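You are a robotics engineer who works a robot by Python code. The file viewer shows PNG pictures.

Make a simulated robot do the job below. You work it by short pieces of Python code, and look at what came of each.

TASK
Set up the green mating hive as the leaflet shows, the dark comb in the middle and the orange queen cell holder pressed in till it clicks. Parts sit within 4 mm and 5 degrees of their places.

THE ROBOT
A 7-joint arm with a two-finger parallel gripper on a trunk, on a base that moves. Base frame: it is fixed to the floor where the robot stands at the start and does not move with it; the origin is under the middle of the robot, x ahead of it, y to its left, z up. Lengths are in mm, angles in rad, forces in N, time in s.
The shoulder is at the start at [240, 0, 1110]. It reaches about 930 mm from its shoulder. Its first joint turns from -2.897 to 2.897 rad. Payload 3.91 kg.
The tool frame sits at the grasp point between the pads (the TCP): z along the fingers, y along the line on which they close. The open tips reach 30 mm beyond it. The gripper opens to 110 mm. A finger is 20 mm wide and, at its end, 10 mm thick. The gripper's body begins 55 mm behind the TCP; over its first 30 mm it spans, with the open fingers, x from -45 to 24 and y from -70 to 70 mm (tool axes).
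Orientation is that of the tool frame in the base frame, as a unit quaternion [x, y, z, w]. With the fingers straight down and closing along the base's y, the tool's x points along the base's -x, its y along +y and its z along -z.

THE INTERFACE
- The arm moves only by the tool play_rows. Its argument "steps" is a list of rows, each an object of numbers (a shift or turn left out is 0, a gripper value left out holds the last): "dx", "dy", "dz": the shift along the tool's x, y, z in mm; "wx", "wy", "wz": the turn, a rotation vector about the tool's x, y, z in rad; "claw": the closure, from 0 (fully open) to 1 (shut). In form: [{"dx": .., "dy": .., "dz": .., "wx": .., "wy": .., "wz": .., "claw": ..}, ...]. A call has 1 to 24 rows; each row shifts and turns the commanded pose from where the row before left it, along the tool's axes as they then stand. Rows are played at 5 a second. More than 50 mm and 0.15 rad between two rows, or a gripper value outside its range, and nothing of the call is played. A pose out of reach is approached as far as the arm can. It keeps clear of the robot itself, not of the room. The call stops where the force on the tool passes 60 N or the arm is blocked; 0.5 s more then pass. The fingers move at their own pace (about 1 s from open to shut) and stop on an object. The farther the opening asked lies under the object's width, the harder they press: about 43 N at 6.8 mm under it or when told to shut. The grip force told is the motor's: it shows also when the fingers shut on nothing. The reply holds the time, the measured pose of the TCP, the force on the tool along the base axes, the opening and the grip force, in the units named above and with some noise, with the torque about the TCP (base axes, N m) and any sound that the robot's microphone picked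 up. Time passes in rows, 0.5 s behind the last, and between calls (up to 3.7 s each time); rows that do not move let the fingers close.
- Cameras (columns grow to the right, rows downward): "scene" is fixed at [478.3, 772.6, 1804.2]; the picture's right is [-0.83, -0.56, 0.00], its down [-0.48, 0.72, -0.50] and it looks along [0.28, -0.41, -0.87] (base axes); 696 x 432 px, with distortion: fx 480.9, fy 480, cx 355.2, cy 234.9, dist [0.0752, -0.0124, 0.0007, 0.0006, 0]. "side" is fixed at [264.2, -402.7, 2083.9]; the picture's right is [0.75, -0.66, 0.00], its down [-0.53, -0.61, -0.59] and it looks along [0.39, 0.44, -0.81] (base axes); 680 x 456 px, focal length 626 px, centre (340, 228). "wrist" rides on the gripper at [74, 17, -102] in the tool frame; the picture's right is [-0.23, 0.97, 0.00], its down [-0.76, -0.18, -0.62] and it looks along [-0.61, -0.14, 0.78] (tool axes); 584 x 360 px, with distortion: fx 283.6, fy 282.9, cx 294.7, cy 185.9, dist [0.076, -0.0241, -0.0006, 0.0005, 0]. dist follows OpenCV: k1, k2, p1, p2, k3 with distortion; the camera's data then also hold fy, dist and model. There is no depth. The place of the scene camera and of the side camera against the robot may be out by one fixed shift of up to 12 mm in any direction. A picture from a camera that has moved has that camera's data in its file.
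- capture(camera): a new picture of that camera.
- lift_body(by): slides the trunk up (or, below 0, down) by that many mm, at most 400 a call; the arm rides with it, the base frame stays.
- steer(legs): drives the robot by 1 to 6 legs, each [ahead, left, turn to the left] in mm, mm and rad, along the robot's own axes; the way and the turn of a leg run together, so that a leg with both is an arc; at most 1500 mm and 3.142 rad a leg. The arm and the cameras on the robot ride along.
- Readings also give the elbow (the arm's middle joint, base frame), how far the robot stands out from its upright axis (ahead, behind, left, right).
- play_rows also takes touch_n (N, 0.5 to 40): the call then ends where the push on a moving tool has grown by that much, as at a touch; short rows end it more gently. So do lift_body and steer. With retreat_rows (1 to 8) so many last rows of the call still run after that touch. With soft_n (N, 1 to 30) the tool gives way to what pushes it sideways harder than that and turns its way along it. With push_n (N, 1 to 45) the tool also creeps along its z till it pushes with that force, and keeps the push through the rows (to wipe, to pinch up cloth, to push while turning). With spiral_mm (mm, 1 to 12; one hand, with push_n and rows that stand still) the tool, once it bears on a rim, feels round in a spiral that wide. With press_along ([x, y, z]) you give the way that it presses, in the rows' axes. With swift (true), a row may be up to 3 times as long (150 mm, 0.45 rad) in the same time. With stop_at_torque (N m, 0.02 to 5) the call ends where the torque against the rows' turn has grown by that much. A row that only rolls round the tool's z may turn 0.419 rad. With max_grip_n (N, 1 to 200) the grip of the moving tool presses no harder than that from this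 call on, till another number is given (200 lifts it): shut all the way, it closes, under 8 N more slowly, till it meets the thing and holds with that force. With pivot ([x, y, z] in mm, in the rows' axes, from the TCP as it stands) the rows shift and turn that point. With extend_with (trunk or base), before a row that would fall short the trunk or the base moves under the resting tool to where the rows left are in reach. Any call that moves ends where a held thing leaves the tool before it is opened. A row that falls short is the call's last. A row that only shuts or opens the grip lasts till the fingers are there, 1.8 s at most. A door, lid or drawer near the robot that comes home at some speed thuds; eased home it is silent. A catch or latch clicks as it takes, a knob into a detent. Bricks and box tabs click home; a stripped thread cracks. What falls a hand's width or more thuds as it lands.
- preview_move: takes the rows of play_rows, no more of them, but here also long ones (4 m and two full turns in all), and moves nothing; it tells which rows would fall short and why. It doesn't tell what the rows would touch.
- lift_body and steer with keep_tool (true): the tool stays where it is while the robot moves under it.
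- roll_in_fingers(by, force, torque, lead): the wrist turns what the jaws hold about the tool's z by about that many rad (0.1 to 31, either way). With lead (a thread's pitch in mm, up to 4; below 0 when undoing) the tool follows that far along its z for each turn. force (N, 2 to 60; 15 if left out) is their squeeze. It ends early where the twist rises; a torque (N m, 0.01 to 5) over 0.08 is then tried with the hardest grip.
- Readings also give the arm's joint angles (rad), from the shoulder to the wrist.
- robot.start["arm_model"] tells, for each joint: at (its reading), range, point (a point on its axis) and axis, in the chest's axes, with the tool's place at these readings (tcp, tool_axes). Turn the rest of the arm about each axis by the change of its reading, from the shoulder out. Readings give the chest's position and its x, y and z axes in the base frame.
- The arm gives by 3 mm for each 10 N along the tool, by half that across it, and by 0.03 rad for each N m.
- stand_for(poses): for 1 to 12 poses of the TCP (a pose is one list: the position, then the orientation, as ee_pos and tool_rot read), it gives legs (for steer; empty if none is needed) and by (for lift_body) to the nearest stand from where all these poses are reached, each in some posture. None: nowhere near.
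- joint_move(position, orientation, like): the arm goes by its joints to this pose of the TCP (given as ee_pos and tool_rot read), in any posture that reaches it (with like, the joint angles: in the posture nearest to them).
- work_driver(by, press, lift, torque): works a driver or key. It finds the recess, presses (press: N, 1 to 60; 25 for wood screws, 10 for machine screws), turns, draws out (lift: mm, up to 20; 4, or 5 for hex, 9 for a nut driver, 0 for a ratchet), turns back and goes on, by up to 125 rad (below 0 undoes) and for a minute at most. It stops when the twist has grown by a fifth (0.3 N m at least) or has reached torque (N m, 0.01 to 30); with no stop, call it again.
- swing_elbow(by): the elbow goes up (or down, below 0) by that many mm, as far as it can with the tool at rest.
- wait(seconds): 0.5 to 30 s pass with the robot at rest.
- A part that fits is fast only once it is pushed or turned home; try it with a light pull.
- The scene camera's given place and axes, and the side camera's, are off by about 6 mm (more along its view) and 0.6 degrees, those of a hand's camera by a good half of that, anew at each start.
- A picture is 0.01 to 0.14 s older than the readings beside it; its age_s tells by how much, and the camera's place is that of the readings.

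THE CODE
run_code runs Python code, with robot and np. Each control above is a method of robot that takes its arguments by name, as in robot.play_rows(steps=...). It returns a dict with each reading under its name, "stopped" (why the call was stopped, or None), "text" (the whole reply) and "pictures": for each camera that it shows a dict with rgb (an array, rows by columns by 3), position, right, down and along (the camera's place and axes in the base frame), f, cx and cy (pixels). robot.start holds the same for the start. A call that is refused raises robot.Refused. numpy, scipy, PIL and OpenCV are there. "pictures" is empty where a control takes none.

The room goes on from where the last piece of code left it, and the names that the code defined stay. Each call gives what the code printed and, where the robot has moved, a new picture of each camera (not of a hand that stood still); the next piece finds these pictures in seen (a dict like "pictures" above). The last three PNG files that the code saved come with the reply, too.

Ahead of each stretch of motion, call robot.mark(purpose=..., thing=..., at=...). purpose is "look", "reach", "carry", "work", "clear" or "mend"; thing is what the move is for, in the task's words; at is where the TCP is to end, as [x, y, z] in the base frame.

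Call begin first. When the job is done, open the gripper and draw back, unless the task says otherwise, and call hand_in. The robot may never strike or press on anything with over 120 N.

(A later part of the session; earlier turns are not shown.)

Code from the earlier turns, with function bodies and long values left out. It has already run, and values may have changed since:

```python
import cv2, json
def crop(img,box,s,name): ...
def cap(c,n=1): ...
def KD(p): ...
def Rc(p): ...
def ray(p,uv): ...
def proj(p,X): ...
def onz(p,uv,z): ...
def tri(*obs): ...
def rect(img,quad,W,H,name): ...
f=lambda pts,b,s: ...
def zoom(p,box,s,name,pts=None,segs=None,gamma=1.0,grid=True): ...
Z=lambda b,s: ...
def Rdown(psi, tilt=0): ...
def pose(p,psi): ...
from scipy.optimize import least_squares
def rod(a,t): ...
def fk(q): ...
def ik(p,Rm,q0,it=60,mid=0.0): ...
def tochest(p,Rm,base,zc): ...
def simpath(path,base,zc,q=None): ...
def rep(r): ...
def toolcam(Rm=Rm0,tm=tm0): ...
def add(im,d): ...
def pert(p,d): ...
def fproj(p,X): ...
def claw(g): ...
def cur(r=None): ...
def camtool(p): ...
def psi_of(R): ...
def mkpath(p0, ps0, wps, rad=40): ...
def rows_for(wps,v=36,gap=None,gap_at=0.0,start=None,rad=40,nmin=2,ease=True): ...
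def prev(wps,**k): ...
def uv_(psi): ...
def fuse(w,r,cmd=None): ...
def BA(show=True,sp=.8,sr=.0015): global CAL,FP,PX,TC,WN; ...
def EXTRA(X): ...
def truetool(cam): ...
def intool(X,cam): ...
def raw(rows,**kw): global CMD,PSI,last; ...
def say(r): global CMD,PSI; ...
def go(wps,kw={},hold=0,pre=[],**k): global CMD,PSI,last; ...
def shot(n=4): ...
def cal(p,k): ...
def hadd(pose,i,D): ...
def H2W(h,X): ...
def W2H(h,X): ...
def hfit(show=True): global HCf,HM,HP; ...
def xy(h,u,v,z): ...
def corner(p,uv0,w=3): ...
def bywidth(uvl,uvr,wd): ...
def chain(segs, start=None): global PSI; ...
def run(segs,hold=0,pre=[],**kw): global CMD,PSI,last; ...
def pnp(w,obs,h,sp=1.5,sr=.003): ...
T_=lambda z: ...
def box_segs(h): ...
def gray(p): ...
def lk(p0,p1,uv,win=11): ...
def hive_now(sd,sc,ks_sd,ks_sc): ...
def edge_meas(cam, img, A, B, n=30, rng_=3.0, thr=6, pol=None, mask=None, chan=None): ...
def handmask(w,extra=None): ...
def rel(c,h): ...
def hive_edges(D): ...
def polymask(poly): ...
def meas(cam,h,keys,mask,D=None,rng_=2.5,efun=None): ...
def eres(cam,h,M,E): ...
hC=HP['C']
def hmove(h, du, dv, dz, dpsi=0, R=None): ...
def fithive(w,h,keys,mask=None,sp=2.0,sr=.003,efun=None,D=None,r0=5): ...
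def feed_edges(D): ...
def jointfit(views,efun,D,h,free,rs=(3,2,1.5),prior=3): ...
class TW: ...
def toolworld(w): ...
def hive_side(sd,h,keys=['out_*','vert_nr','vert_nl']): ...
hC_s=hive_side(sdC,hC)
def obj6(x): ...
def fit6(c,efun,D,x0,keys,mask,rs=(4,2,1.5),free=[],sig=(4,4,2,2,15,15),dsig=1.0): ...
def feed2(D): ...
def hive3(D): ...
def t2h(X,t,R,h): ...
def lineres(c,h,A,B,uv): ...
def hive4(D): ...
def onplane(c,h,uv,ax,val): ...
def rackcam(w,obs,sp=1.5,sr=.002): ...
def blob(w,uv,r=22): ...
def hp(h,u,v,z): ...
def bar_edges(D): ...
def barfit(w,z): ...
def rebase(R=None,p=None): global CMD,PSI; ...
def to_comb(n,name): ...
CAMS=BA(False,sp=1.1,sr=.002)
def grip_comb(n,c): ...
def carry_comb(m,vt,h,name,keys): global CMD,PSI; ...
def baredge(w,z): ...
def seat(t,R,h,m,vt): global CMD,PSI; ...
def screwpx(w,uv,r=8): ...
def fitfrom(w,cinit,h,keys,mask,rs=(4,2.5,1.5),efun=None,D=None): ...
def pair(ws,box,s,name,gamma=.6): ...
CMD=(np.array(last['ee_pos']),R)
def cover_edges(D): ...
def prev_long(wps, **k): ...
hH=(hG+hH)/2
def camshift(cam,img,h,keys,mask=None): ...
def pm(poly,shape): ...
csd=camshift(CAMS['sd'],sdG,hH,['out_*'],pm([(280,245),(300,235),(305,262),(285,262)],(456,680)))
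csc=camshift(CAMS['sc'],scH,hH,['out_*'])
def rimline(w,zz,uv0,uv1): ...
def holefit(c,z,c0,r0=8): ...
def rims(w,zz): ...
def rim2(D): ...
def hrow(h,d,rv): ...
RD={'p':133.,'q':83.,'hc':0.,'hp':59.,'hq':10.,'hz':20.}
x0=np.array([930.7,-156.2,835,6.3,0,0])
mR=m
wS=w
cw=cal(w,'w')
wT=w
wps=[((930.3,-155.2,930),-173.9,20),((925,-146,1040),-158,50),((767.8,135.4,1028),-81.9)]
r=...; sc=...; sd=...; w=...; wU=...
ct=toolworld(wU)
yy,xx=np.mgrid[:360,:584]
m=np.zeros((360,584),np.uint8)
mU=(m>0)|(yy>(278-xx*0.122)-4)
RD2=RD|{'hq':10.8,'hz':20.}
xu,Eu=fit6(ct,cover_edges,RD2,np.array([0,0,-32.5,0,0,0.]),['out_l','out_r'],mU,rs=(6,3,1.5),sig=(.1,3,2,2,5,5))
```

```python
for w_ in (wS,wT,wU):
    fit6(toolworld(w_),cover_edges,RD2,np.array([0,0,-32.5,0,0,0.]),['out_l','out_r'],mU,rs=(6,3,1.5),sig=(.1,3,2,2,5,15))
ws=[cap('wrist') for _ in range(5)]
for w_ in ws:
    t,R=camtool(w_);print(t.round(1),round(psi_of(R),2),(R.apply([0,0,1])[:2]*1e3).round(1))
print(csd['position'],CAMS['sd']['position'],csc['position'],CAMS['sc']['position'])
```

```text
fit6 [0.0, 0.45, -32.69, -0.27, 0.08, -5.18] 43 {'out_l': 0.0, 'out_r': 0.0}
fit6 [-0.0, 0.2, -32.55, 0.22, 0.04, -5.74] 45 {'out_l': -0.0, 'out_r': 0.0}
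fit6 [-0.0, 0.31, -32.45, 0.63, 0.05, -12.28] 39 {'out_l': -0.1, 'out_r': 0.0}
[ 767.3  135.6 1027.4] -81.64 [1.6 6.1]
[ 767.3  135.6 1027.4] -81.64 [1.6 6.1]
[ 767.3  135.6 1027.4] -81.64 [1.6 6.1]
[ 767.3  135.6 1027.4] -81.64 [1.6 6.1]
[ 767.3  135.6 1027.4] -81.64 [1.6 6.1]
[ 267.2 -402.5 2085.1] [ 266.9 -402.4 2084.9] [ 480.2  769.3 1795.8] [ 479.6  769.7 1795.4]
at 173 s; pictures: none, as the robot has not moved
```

```python
def roof_fixed(sd,sc,x0,show=True):
    c1=csd|{'rgb':sd['rgb']};c2=csc|{'rgb':sc['rgb']};h0=np.zeros(4);x=np.array(x0,float);xs=x.copy()
    m1=np.zeros(sd['rgb'].shape[:2],bool);m1[:,322:374]=1;m1[265:,322:388]=1
    m2=np.zeros(sc['rgb'].shape[:2],bool);m2[:150,372:447]=1
    def ef(x):
        t,R=obj6(x);return {k:(t+R.apply(a_),t+R.apply(b_)) for k,(a_,b_) in cover_edges(RD2|{'p':x[6],'q':x[7]}).items()}
    for rg in(2,1.3,1.2):
        Ex=ef(x);MM=[meas(c,h0,['out_*'],m_,D=RD2,rng_=rg,efun=lambda _:Ex) for c,m_ in((c1,m1),(c2,m2))]
        s=least_squares(lambda x:np.r_[np.concatenate([eres(c,h0,M,ef(x))/.3 for c,M in zip((c1,c2),MM)]),(x-xs)/[5,5,3,2,10,10,2,2]],x,loss='soft_l1');x=s.x
    for c,M in zip((c1,c2),MM):
        e=eres(c,h0,M,ef(x));print({kk:(sum(m[0]==kk for m in M),round(float(np.median([v for v,m in zip(e,M) if m[0]==kk])),2)) for kk in sorted({m[0] for m in M})})
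    print('roof',x.round(2).tolist(),'in hive',W2H(hH,x[:3]),'yaw %.2f'%(x[3]-90-hH[3]))
    if show:
        hs=[(H2W(hH,np.array(a)),H2W(hH,np.array(b))) for a,b in[((-70,-120,0),(-70,120,0)),((-70,120,0),(70,120,0)),((-70,-120,0),(70,-120,0))]+[((a,b,0),(a,b,-125)) for a,b in((-70,120),(70,120),(70,-120))]]
        sg=[v for k,v in ef(x).items() if k.startswith('out')]+hs
        zoom(c1,(270,185,430,345),7,'sd.png',segs=sg);zoom(c2,(335,85,475,250),7,'sc.png',segs=sg)
    return x
xf=roof_fixed(sd,sc,[767,134,992,98.5,0,0,133,83])
```

```text
{'out_f': (25, -0.01), 'out_l': (22, -0.05), 'out_n': (19, -0.0), 'out_r': (22, -0.09)}
{'out_f': (27, -0.01), 'out_l': (42, 0.05), 'out_n': (6, -0.1), 'out_r': (22, 0.05)}
roof [766.54, 136.16, 996.39, 98.19, 2.74, -7.14, 132.71, 83.05] in hive [-0.2  3.4 68.7] yaw 0.06
at 173 s; pictures: sd.png, sc.png
```

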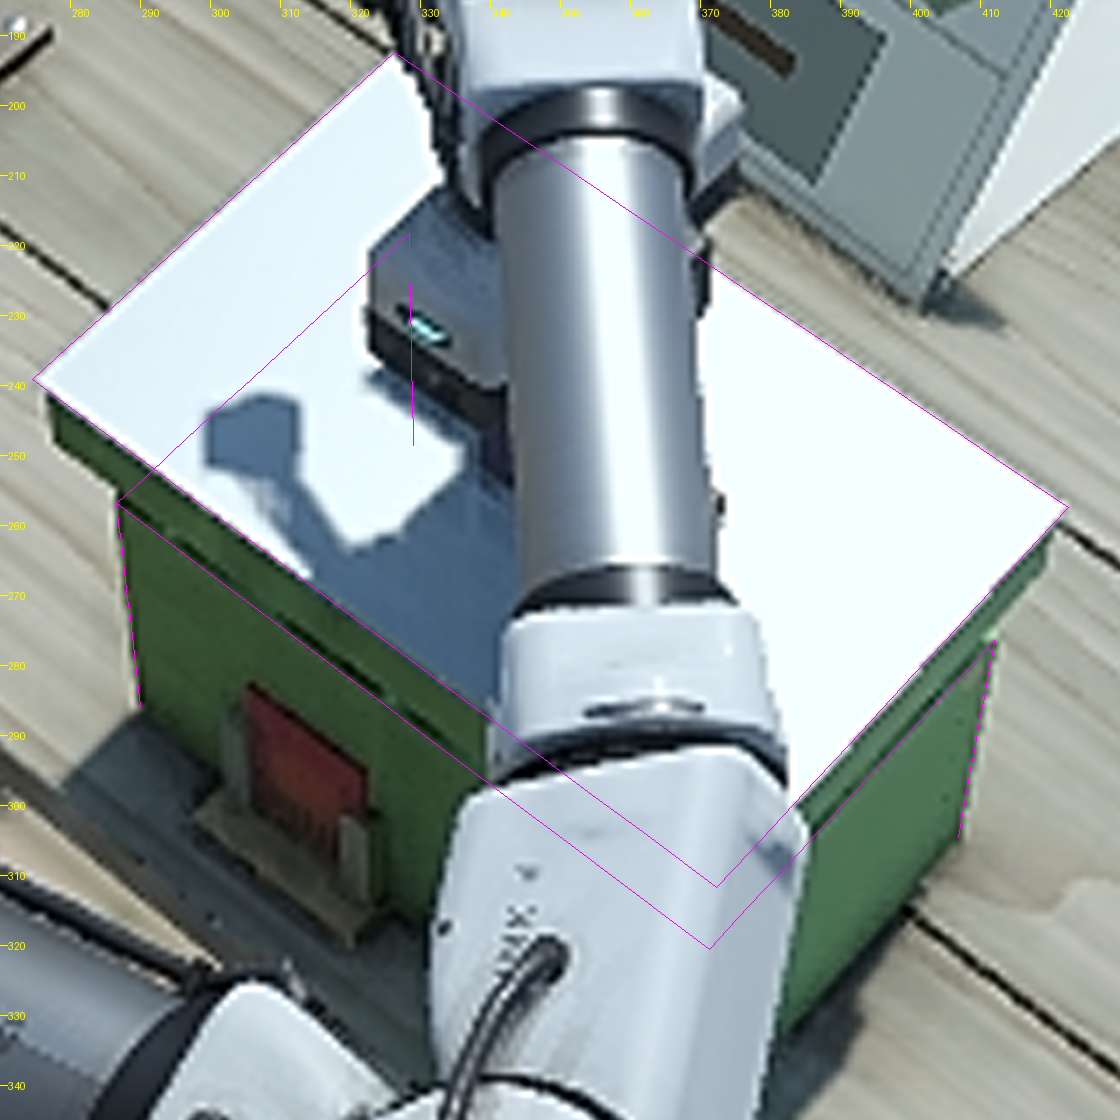

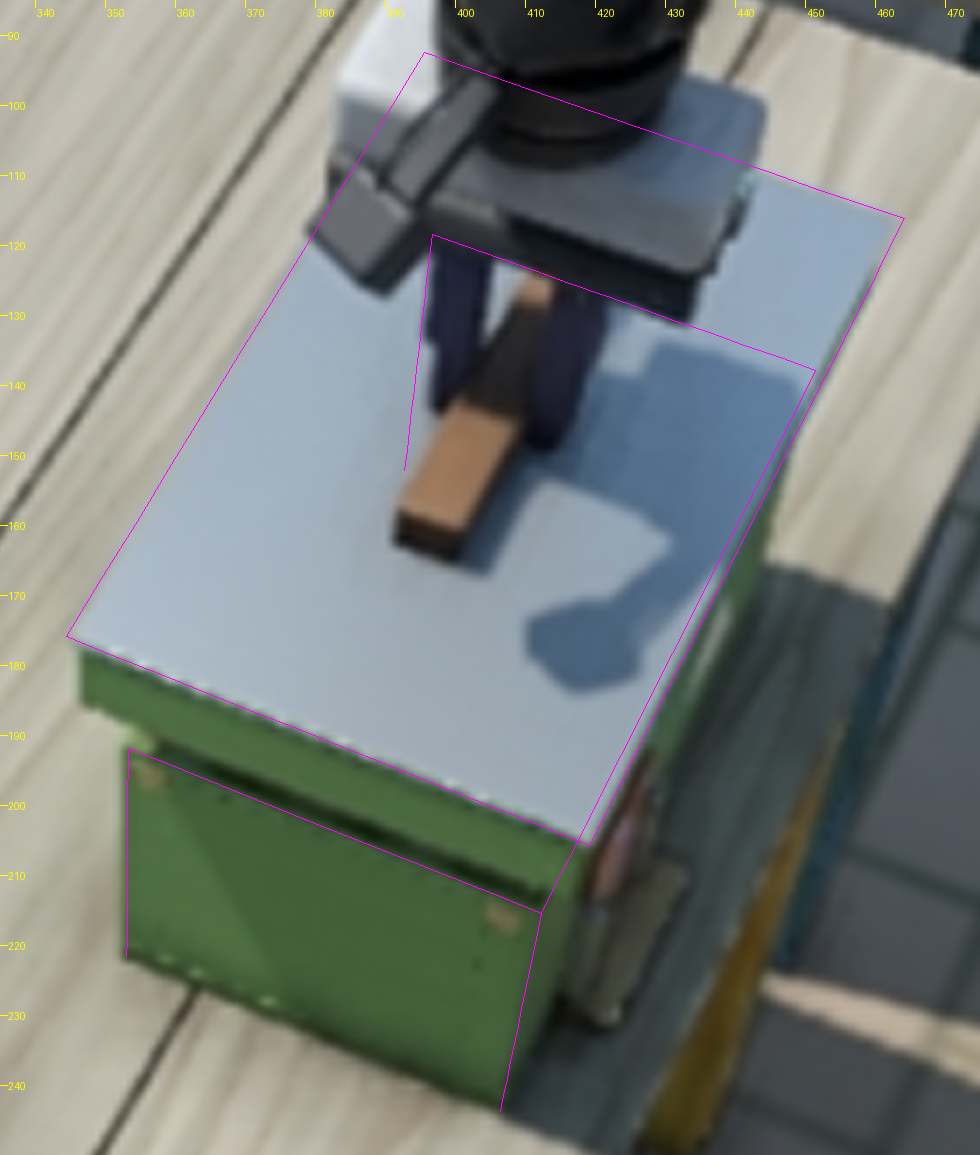

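```python
for w_ in (wT,wU):
    ct=toolworld(w_)
    for s in(1,-1):
        o=edge_meas(ct,ct['rgb'],[-60,s*83,-32.5],[90,s*83,-32.5],16,4,3,mask=mU)
        Pq=np.array([onz(ct,q,-32.5)[:2] for x,q,n in o]);k=np.polyfit(Pq[:,0],Pq[:,1],1);print(s,Pq[:,1].round(1).tolist(),'at0 %.2f slope %.2f'%(k[1],np.degrees(k[0])))
pair([wT,wU],(200,0,350,250),4.5,'a.png',gamma=.8)
pair([wT,wU],(20,0,220,260),3.5,'b.png',gamma=.8)
```

```text
1 [82.9, 83.0, 83.0, 83.2, 83.2, 83.3, 83.3, 83.4, 83.5, 83.5, 83.4, 83.6, 83.6] at0 83.18 slope 0.36
-1 [-82.7, -82.7, -82.7, -82.8, -82.8, -82.8, -82.7, -82.7, -82.8, -82.8, -82.8, -82.7, -82.6] at0 -82.75 slope 0.02
1 [82.9, 83.0, 83.0, 83.0, 83.0, 84.9, 84.8, 84.7, 84.4, 84.2] at0 83.42 slope 1.07
-1 [-82.9, -84.3, -83.9, -82.9, -82.8, -82.7, -82.7, -82.6, -82.7, -82.6, -82.8, -82.7, -82.8] at0 -82.96 slope 0.50
at 173 s; pictures: a.png, t.png, b.png
```

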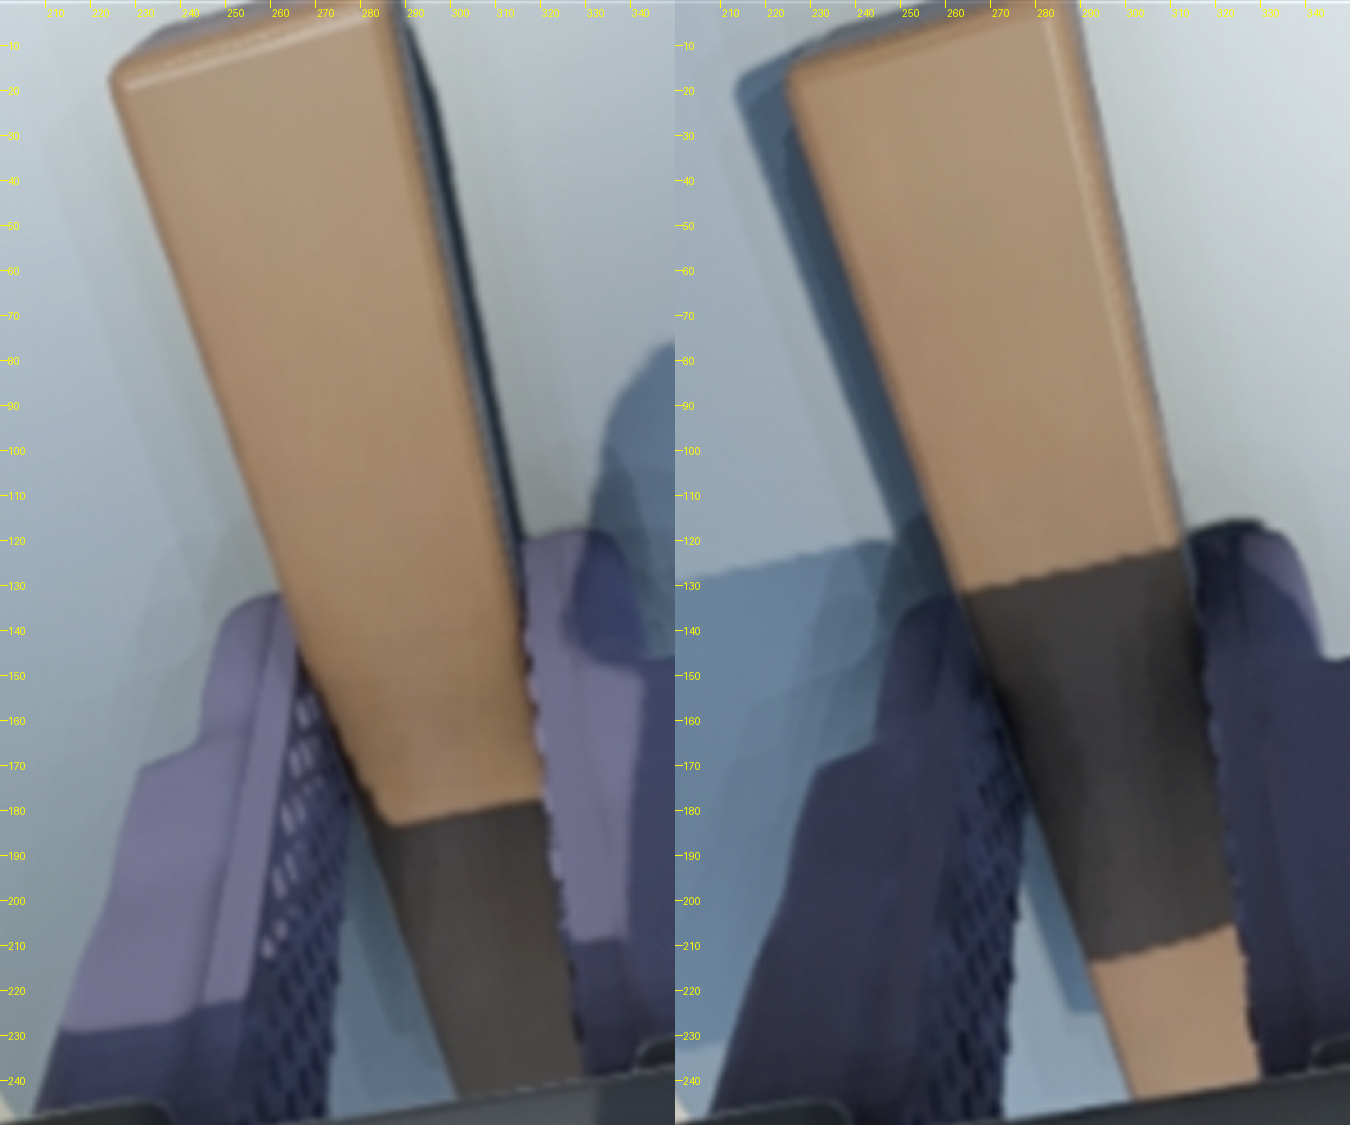

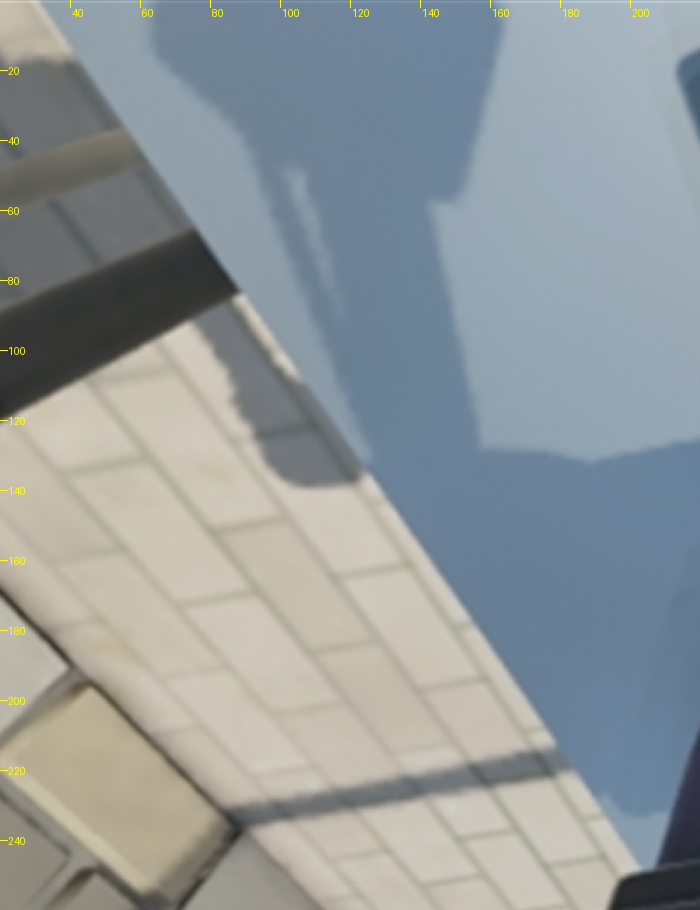

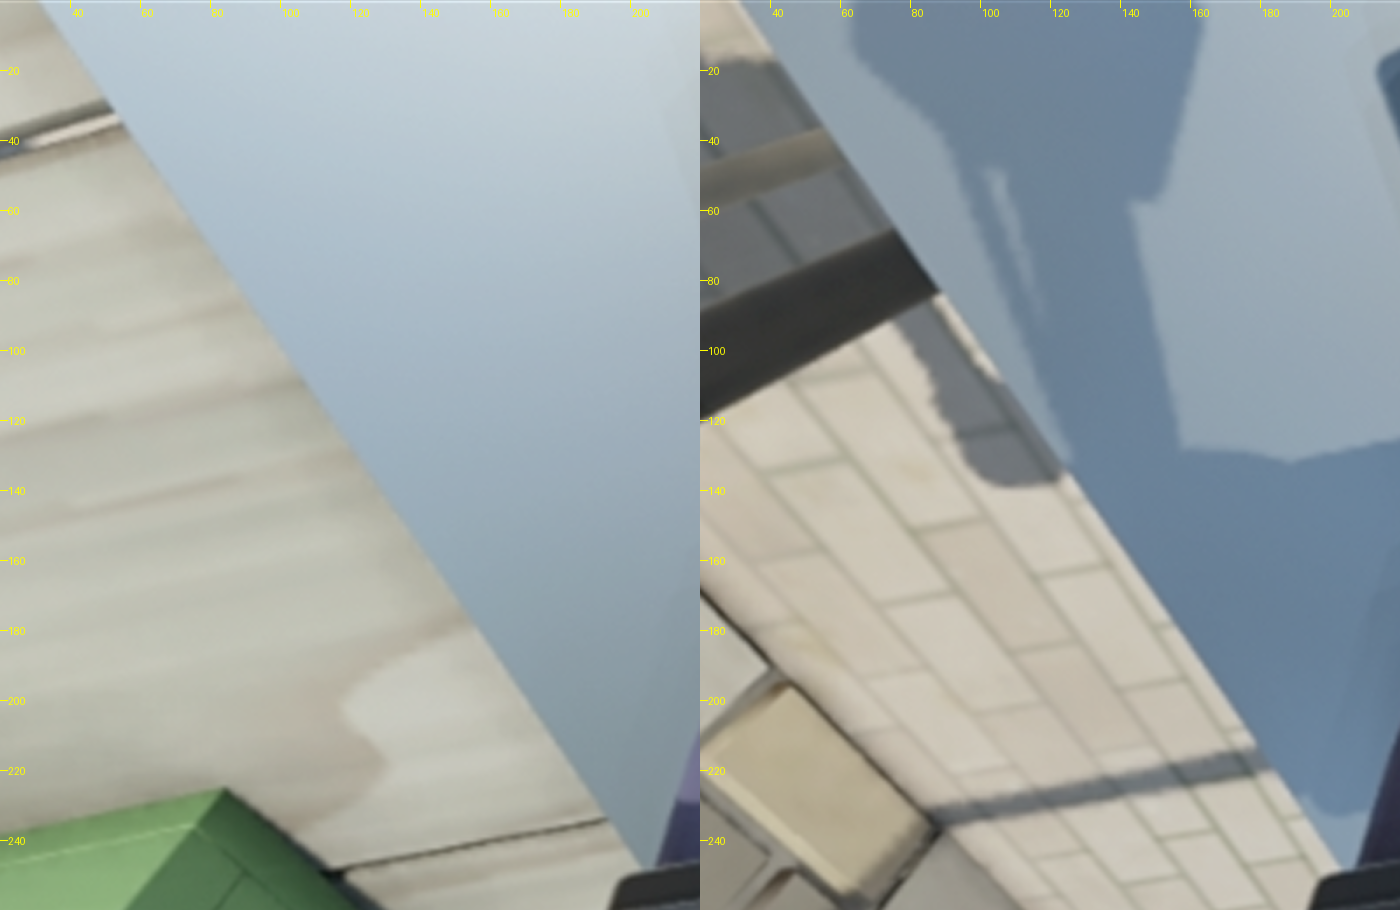

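```python
robot.mark(purpose='carry',thing='roof',at=[767.3,133.2,1000])
r=raw([hmove(hH,0,-1.2,-5,-.12),hmove(hH,0,-1.2,-7,-.12),hmove(hH,0,0,-7),hmove(hH,0,0,-5),hmove(hH,0,0,-3),{'dx':0.0}],touch_n=4)
w=shot();t,R=camtool(w);print(t,psi_of(R))
sd=cap('side',8);sc=cap('scene',8)
xf=roof_fixed(sd,sc,[766.9,133.7,968.5,98.1,0,0,132.7,83])
```

```text
stopped: None | aim [ 768.1  133.  1001. ] -82.1 | ee [ 767.5  132.  1000.9] rot err [ 5.8 -2.4  7.2]
  F [-0.3, -0.6, -3.0] T [0.01, 0.02, -0.03] gap 21.5 43.3 q [1.47, 1.731, -1.325, 2.353, -1.281, 1.625, -0.805] t 174.6
[ 767.5  132.4 1000.5] -81.75453596690348
{'out_f': (24, -0.02), 'out_l': (21, 0.11), 'out_n': (20, 0.0), 'out_r': (22, 0.0)}
{'out_f': (27, 0.01), 'out_l': (43, -0.19), 'out_n': (6, 0.09), 'out_r': (23, -0.02)}
roof [768.31, 133.65, 969.01, 98.1, 3.58, -2.59, 132.66, 83.24] in hive [ 1.2  0.7 41.3] yaw -0.03
at 175 s; pictures: scene, wrist, side, sd.png, sc.png
```

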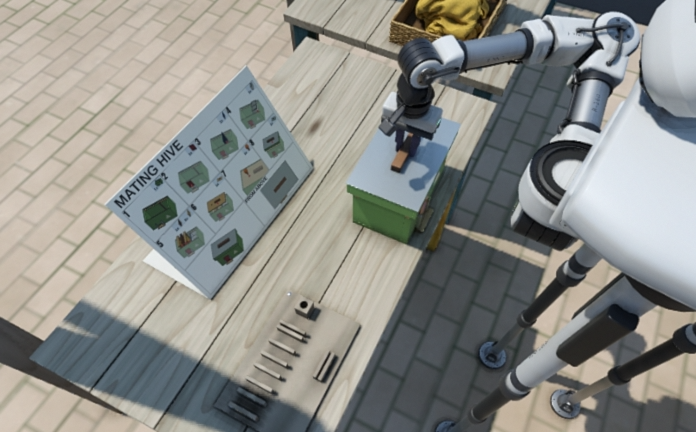

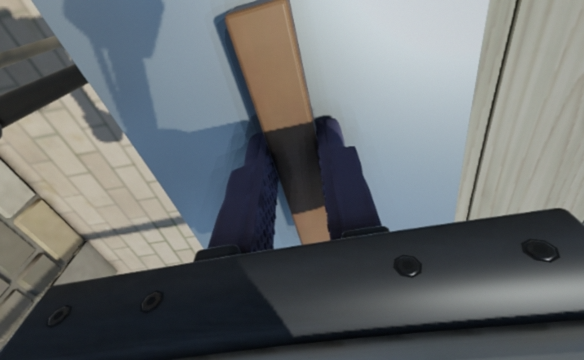

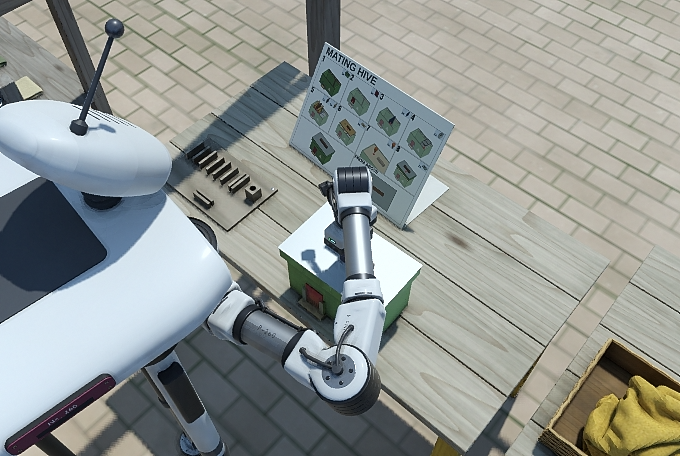

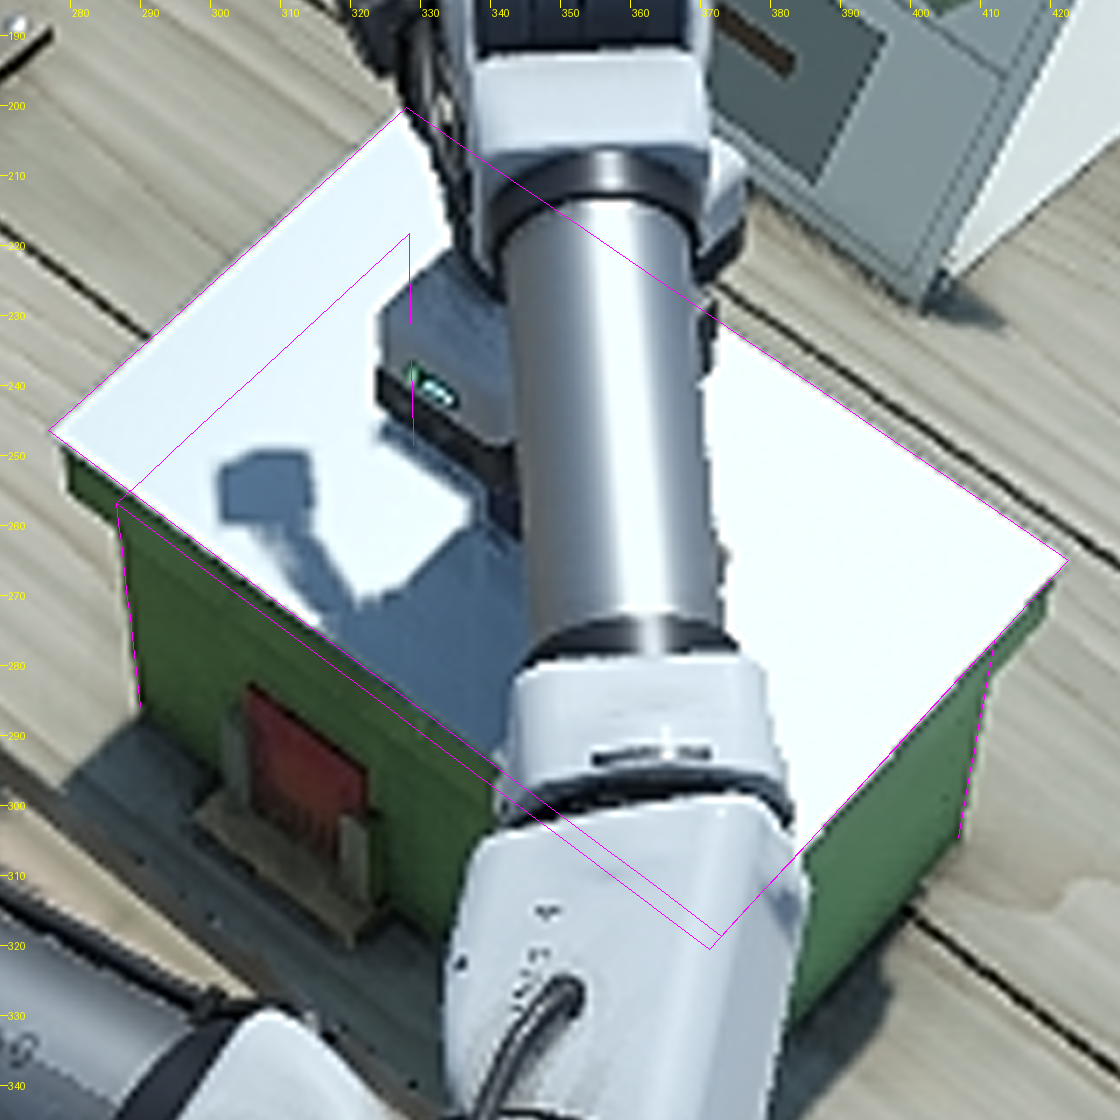

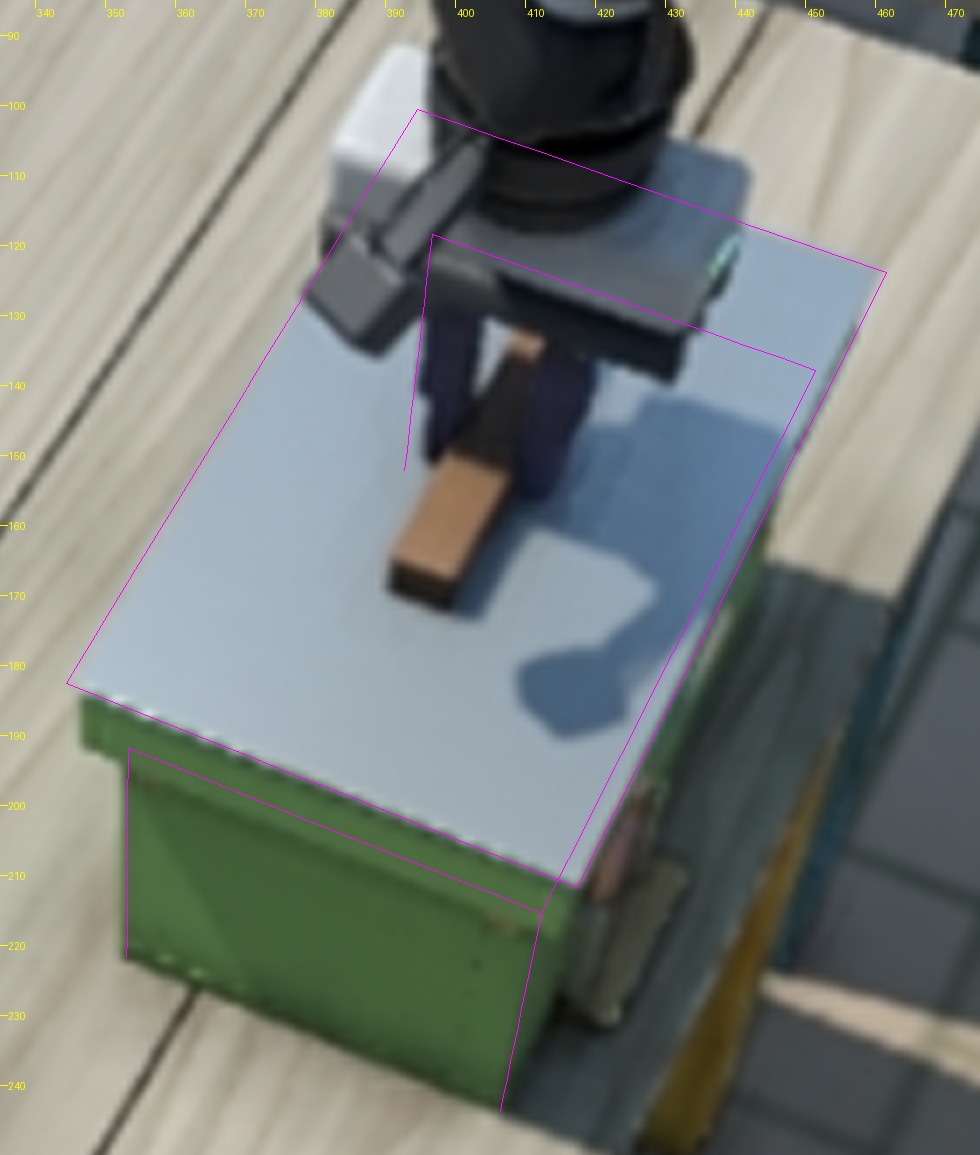

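```python
robot.mark(purpose='carry',thing='roof',at=[767.2,133,980])
r=raw([hmove(hH,-.5,0,-2.5)]+[hmove(hH,0,0,-2.5) for _ in range(13)]+[{'dx':0.0}]*2,touch_n=6)
w=shot();t,R=camtool(w);print(t,psi_of(R))
sd=cap('side',8);sc=cap('scene',8)
xf=roof_fixed(sd,sc,[767.8,133.5,t[2]-31.5,98.1,0,0,132.7,83])
```

```text
stopped: stopped in row 9: the force on the tool changed by as much as was asked; the commanded pose now lies on the row's line, as far along as the tool got | aim [767.6 133.  966. ] -82.1 | ee [766.7 132.4 984.9] rot err [1.3 1.5 8.6]
  F [0.1, -0.5, -2.6] T [-0.07, -0.04, -0.02] gap 21.5 42.8 q [1.468, 1.717, -1.367, 2.365, -1.319, 1.607, -0.801] t 176.9
  > stopped in row 9: the force on the tool changed by as much as was asked; the commanded pose now lies on the row's line, as far along as the tool got
[767.  133.  984.6] -81.67531085411191
{'out_f': (24, -0.01), 'out_l': (21, 0.1), 'out_n': (20, 0.0), 'out_r': (22, 0.0)}
{'out_f': (27, 0.01), 'out_l': (43, -0.18), 'out_n': (5, 0.01), 'out_r': (22, -0.02)}
roof [767.31, 132.99, 953.35, 98.27, -0.34, -1.46, 132.73, 82.82] in hive [ 0.2  0.2 25.7] yaw 0.14
at 177 s; pictures: scene, wrist, side, sd.png, sc.png
```

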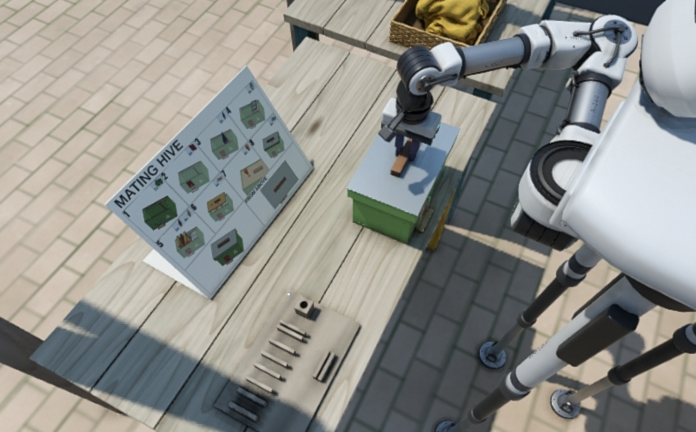

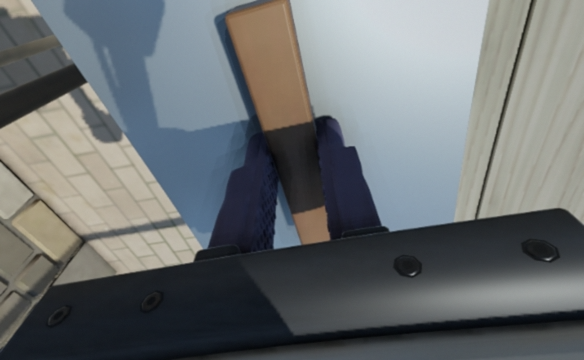

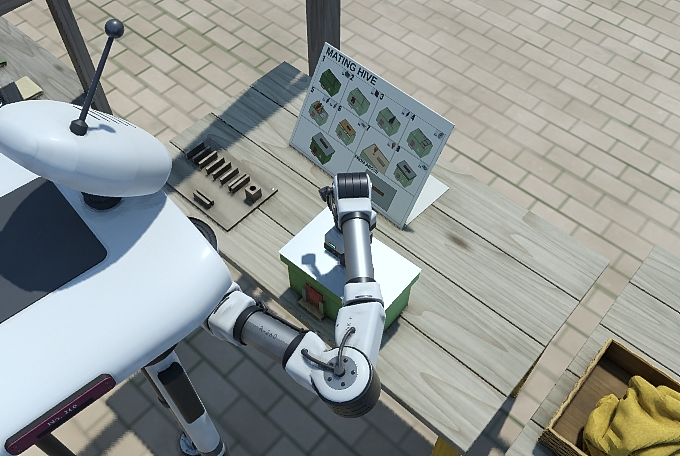

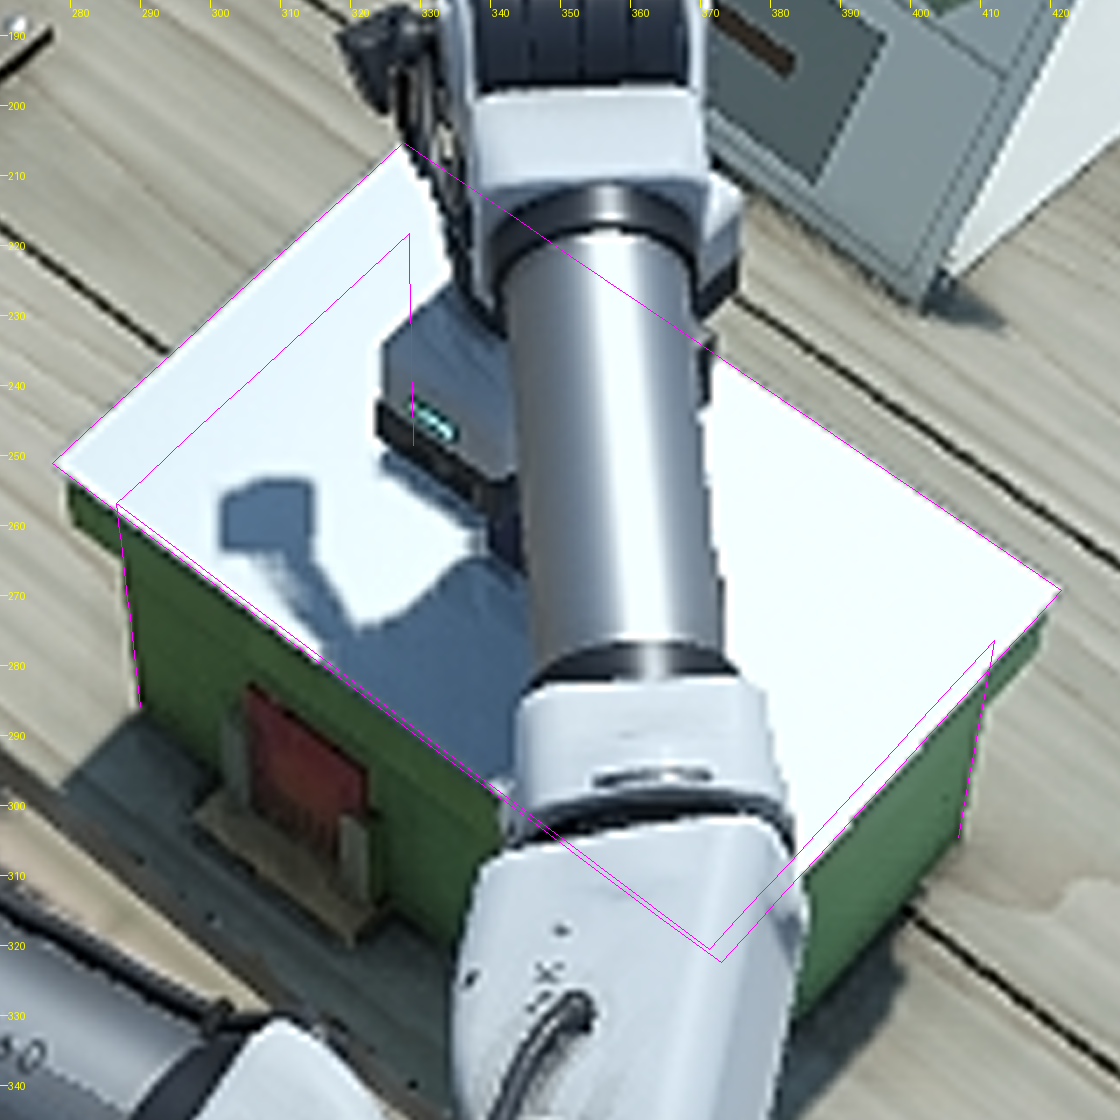

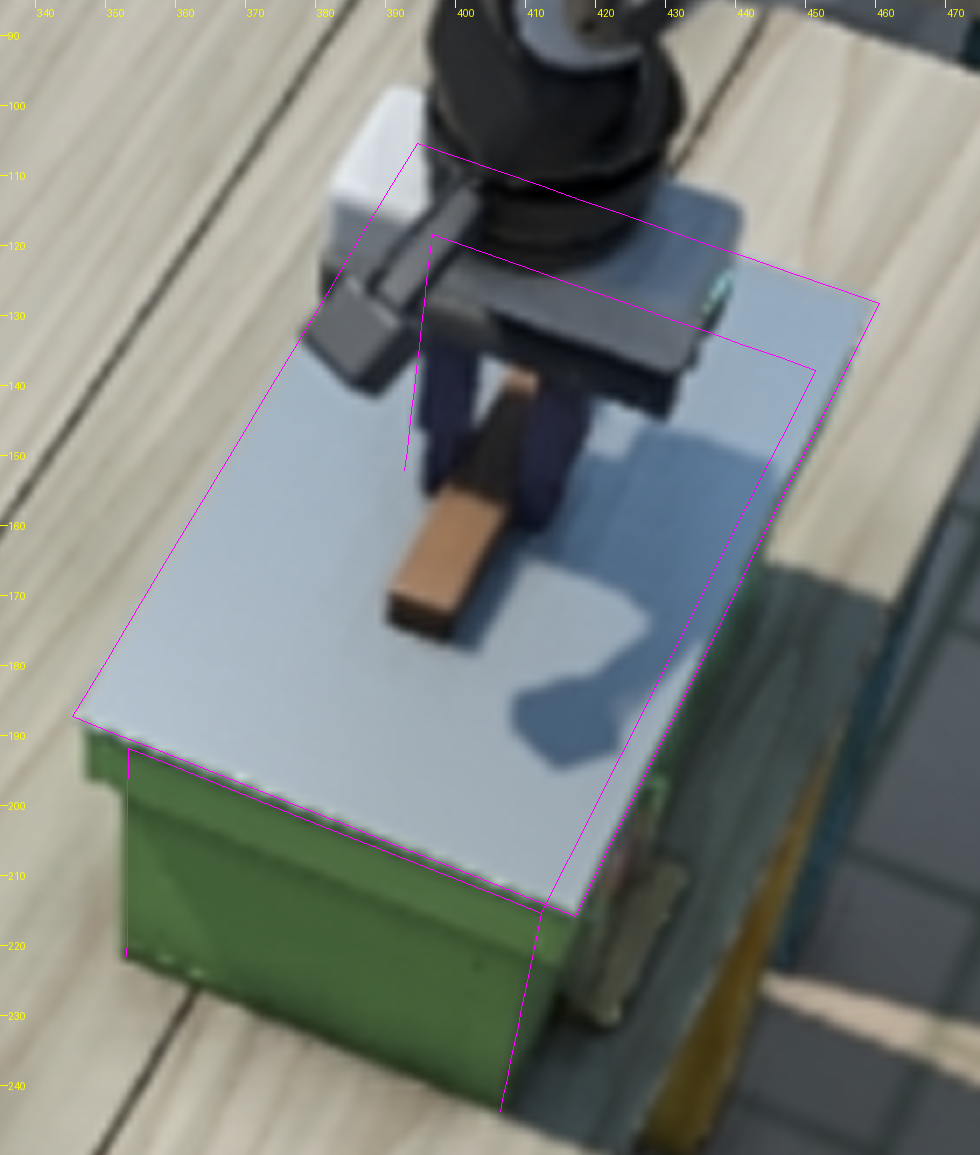

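```python
c2=csc|{'rgb':sc['rgb']}
t,R=obj6(xf)
P=lambda a,b,z:t+R.apply([a,b,z])
for inset in(2,3):
  for hz in(-26,-30,-34):
    o=edge_meas(c2,sc['rgb'],P(133-inset,-60,hz),P(133-inset,60,hz),14,2.0,1.0)
    d=[(q-fproj(c2,x[None])[0])@n for x,q,n in o];print(inset,hz,len(o),np.median(d).round(2) if d else None,'bottom in hive z',round(25.7+hz,1))
zoom(c2,(338,178,428,250),13,'sc.png',gamma=1.0,segs=[(H2W(hH,np.array([-70,120,0.])),H2W(hH,np.array([70,120,0.])))])
```

```text
2 -26 14 1.7 bottom in hive z -0.3
2 -30 14 0.75 bottom in hive z -4.3
2 -34 14 -0.2 bottom in hive z -8.3
3 -26 3 1.9 bottom in hive z -0.3
3 -30 14 1.15 bottom in hive z -4.3
3 -34 14 0.2 bottom in hive z -8.3
at 177 s; pictures: sc.png
```

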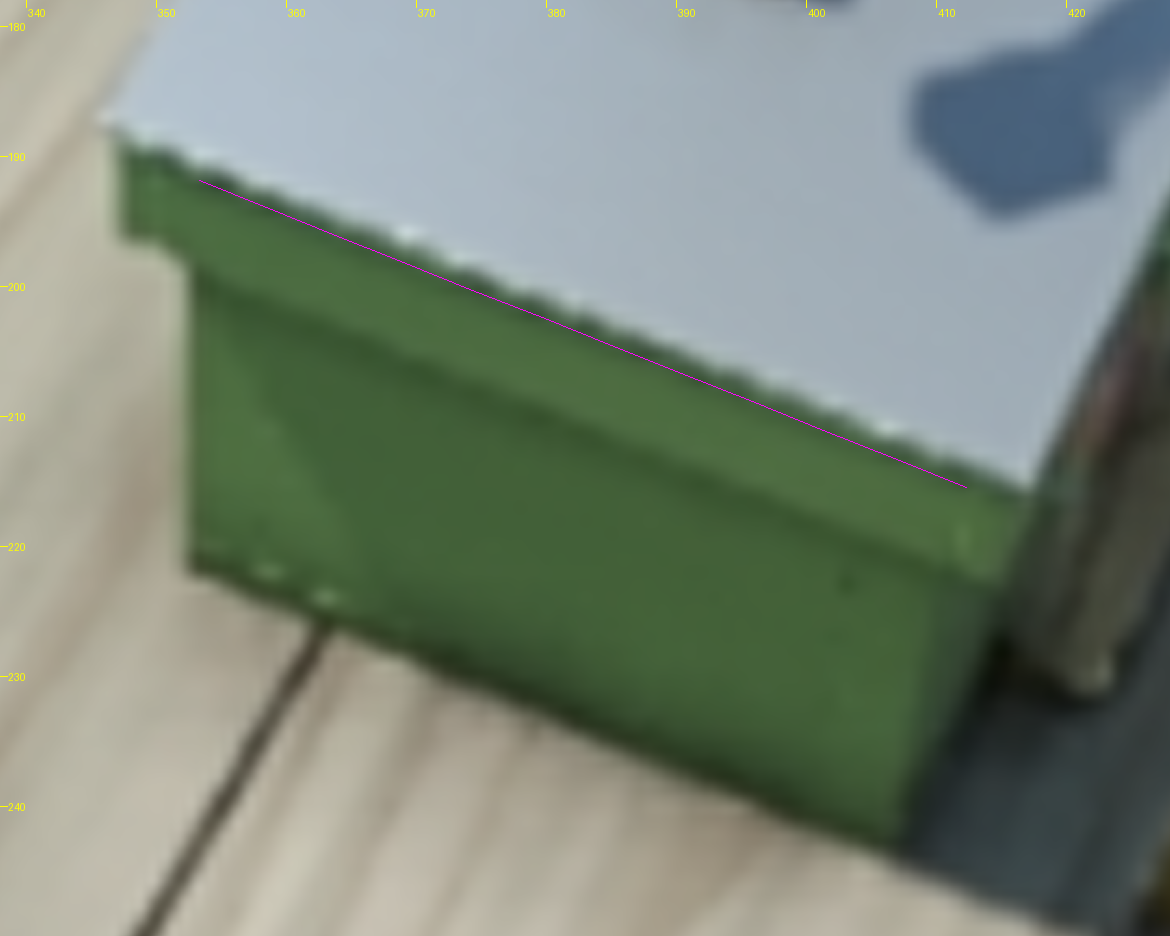

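```python
rebase()
wps=[((CMD[0][0],CMD[0][1],1050),-82,30),((730,60,1130),-82)]
ok=prev_long(wps,v=36)
robot.mark(purpose='clear',thing='roof',at=[730,60,1130])
r=raw([hmove(hH,0,0,-1.0),{'claw':claw(50)}])
if ok and r['finger_gap']>35:
    r=go(wps,v=36,gap=110,hold=1)
    sd=cap('side',8);sc=cap('scene',8)
    zoom(sd,(270,185,430,345),7,'sd.png');zoom(sc,(335,85,475,250),7,'sc.png')
```

```text
7 every row is in reach
stopped: None | aim [767.  133.  983.6] -81.7 | ee [766.4 133.  983.3] rot err [ -2.4   0.9 -10.8]
  F [-0.3, 0.4, 0.5] T [0.0, -0.02, 0.02] gap 50.1 0.0 q [1.468, 1.716, -1.37, 2.365, -1.323, 1.606, -0.792] t 177.7
8 rows stopped: None | aim [ 730.   60. 1130.] -82.0 | ee [ 729.5   59.1 1129.8] rot err [ 3.  -2.6 -5.2]
  F [0.0, 0.6, -0.5] T [-0.03, -0.03, 0.06] gap 109.7 0.1 q [1.695, 1.841, -1.007, 2.189, -1.004, 1.834, -1.056] t 179.5
at 180 s; pictures: scene, wrist, side, sd.png, sc.png
```

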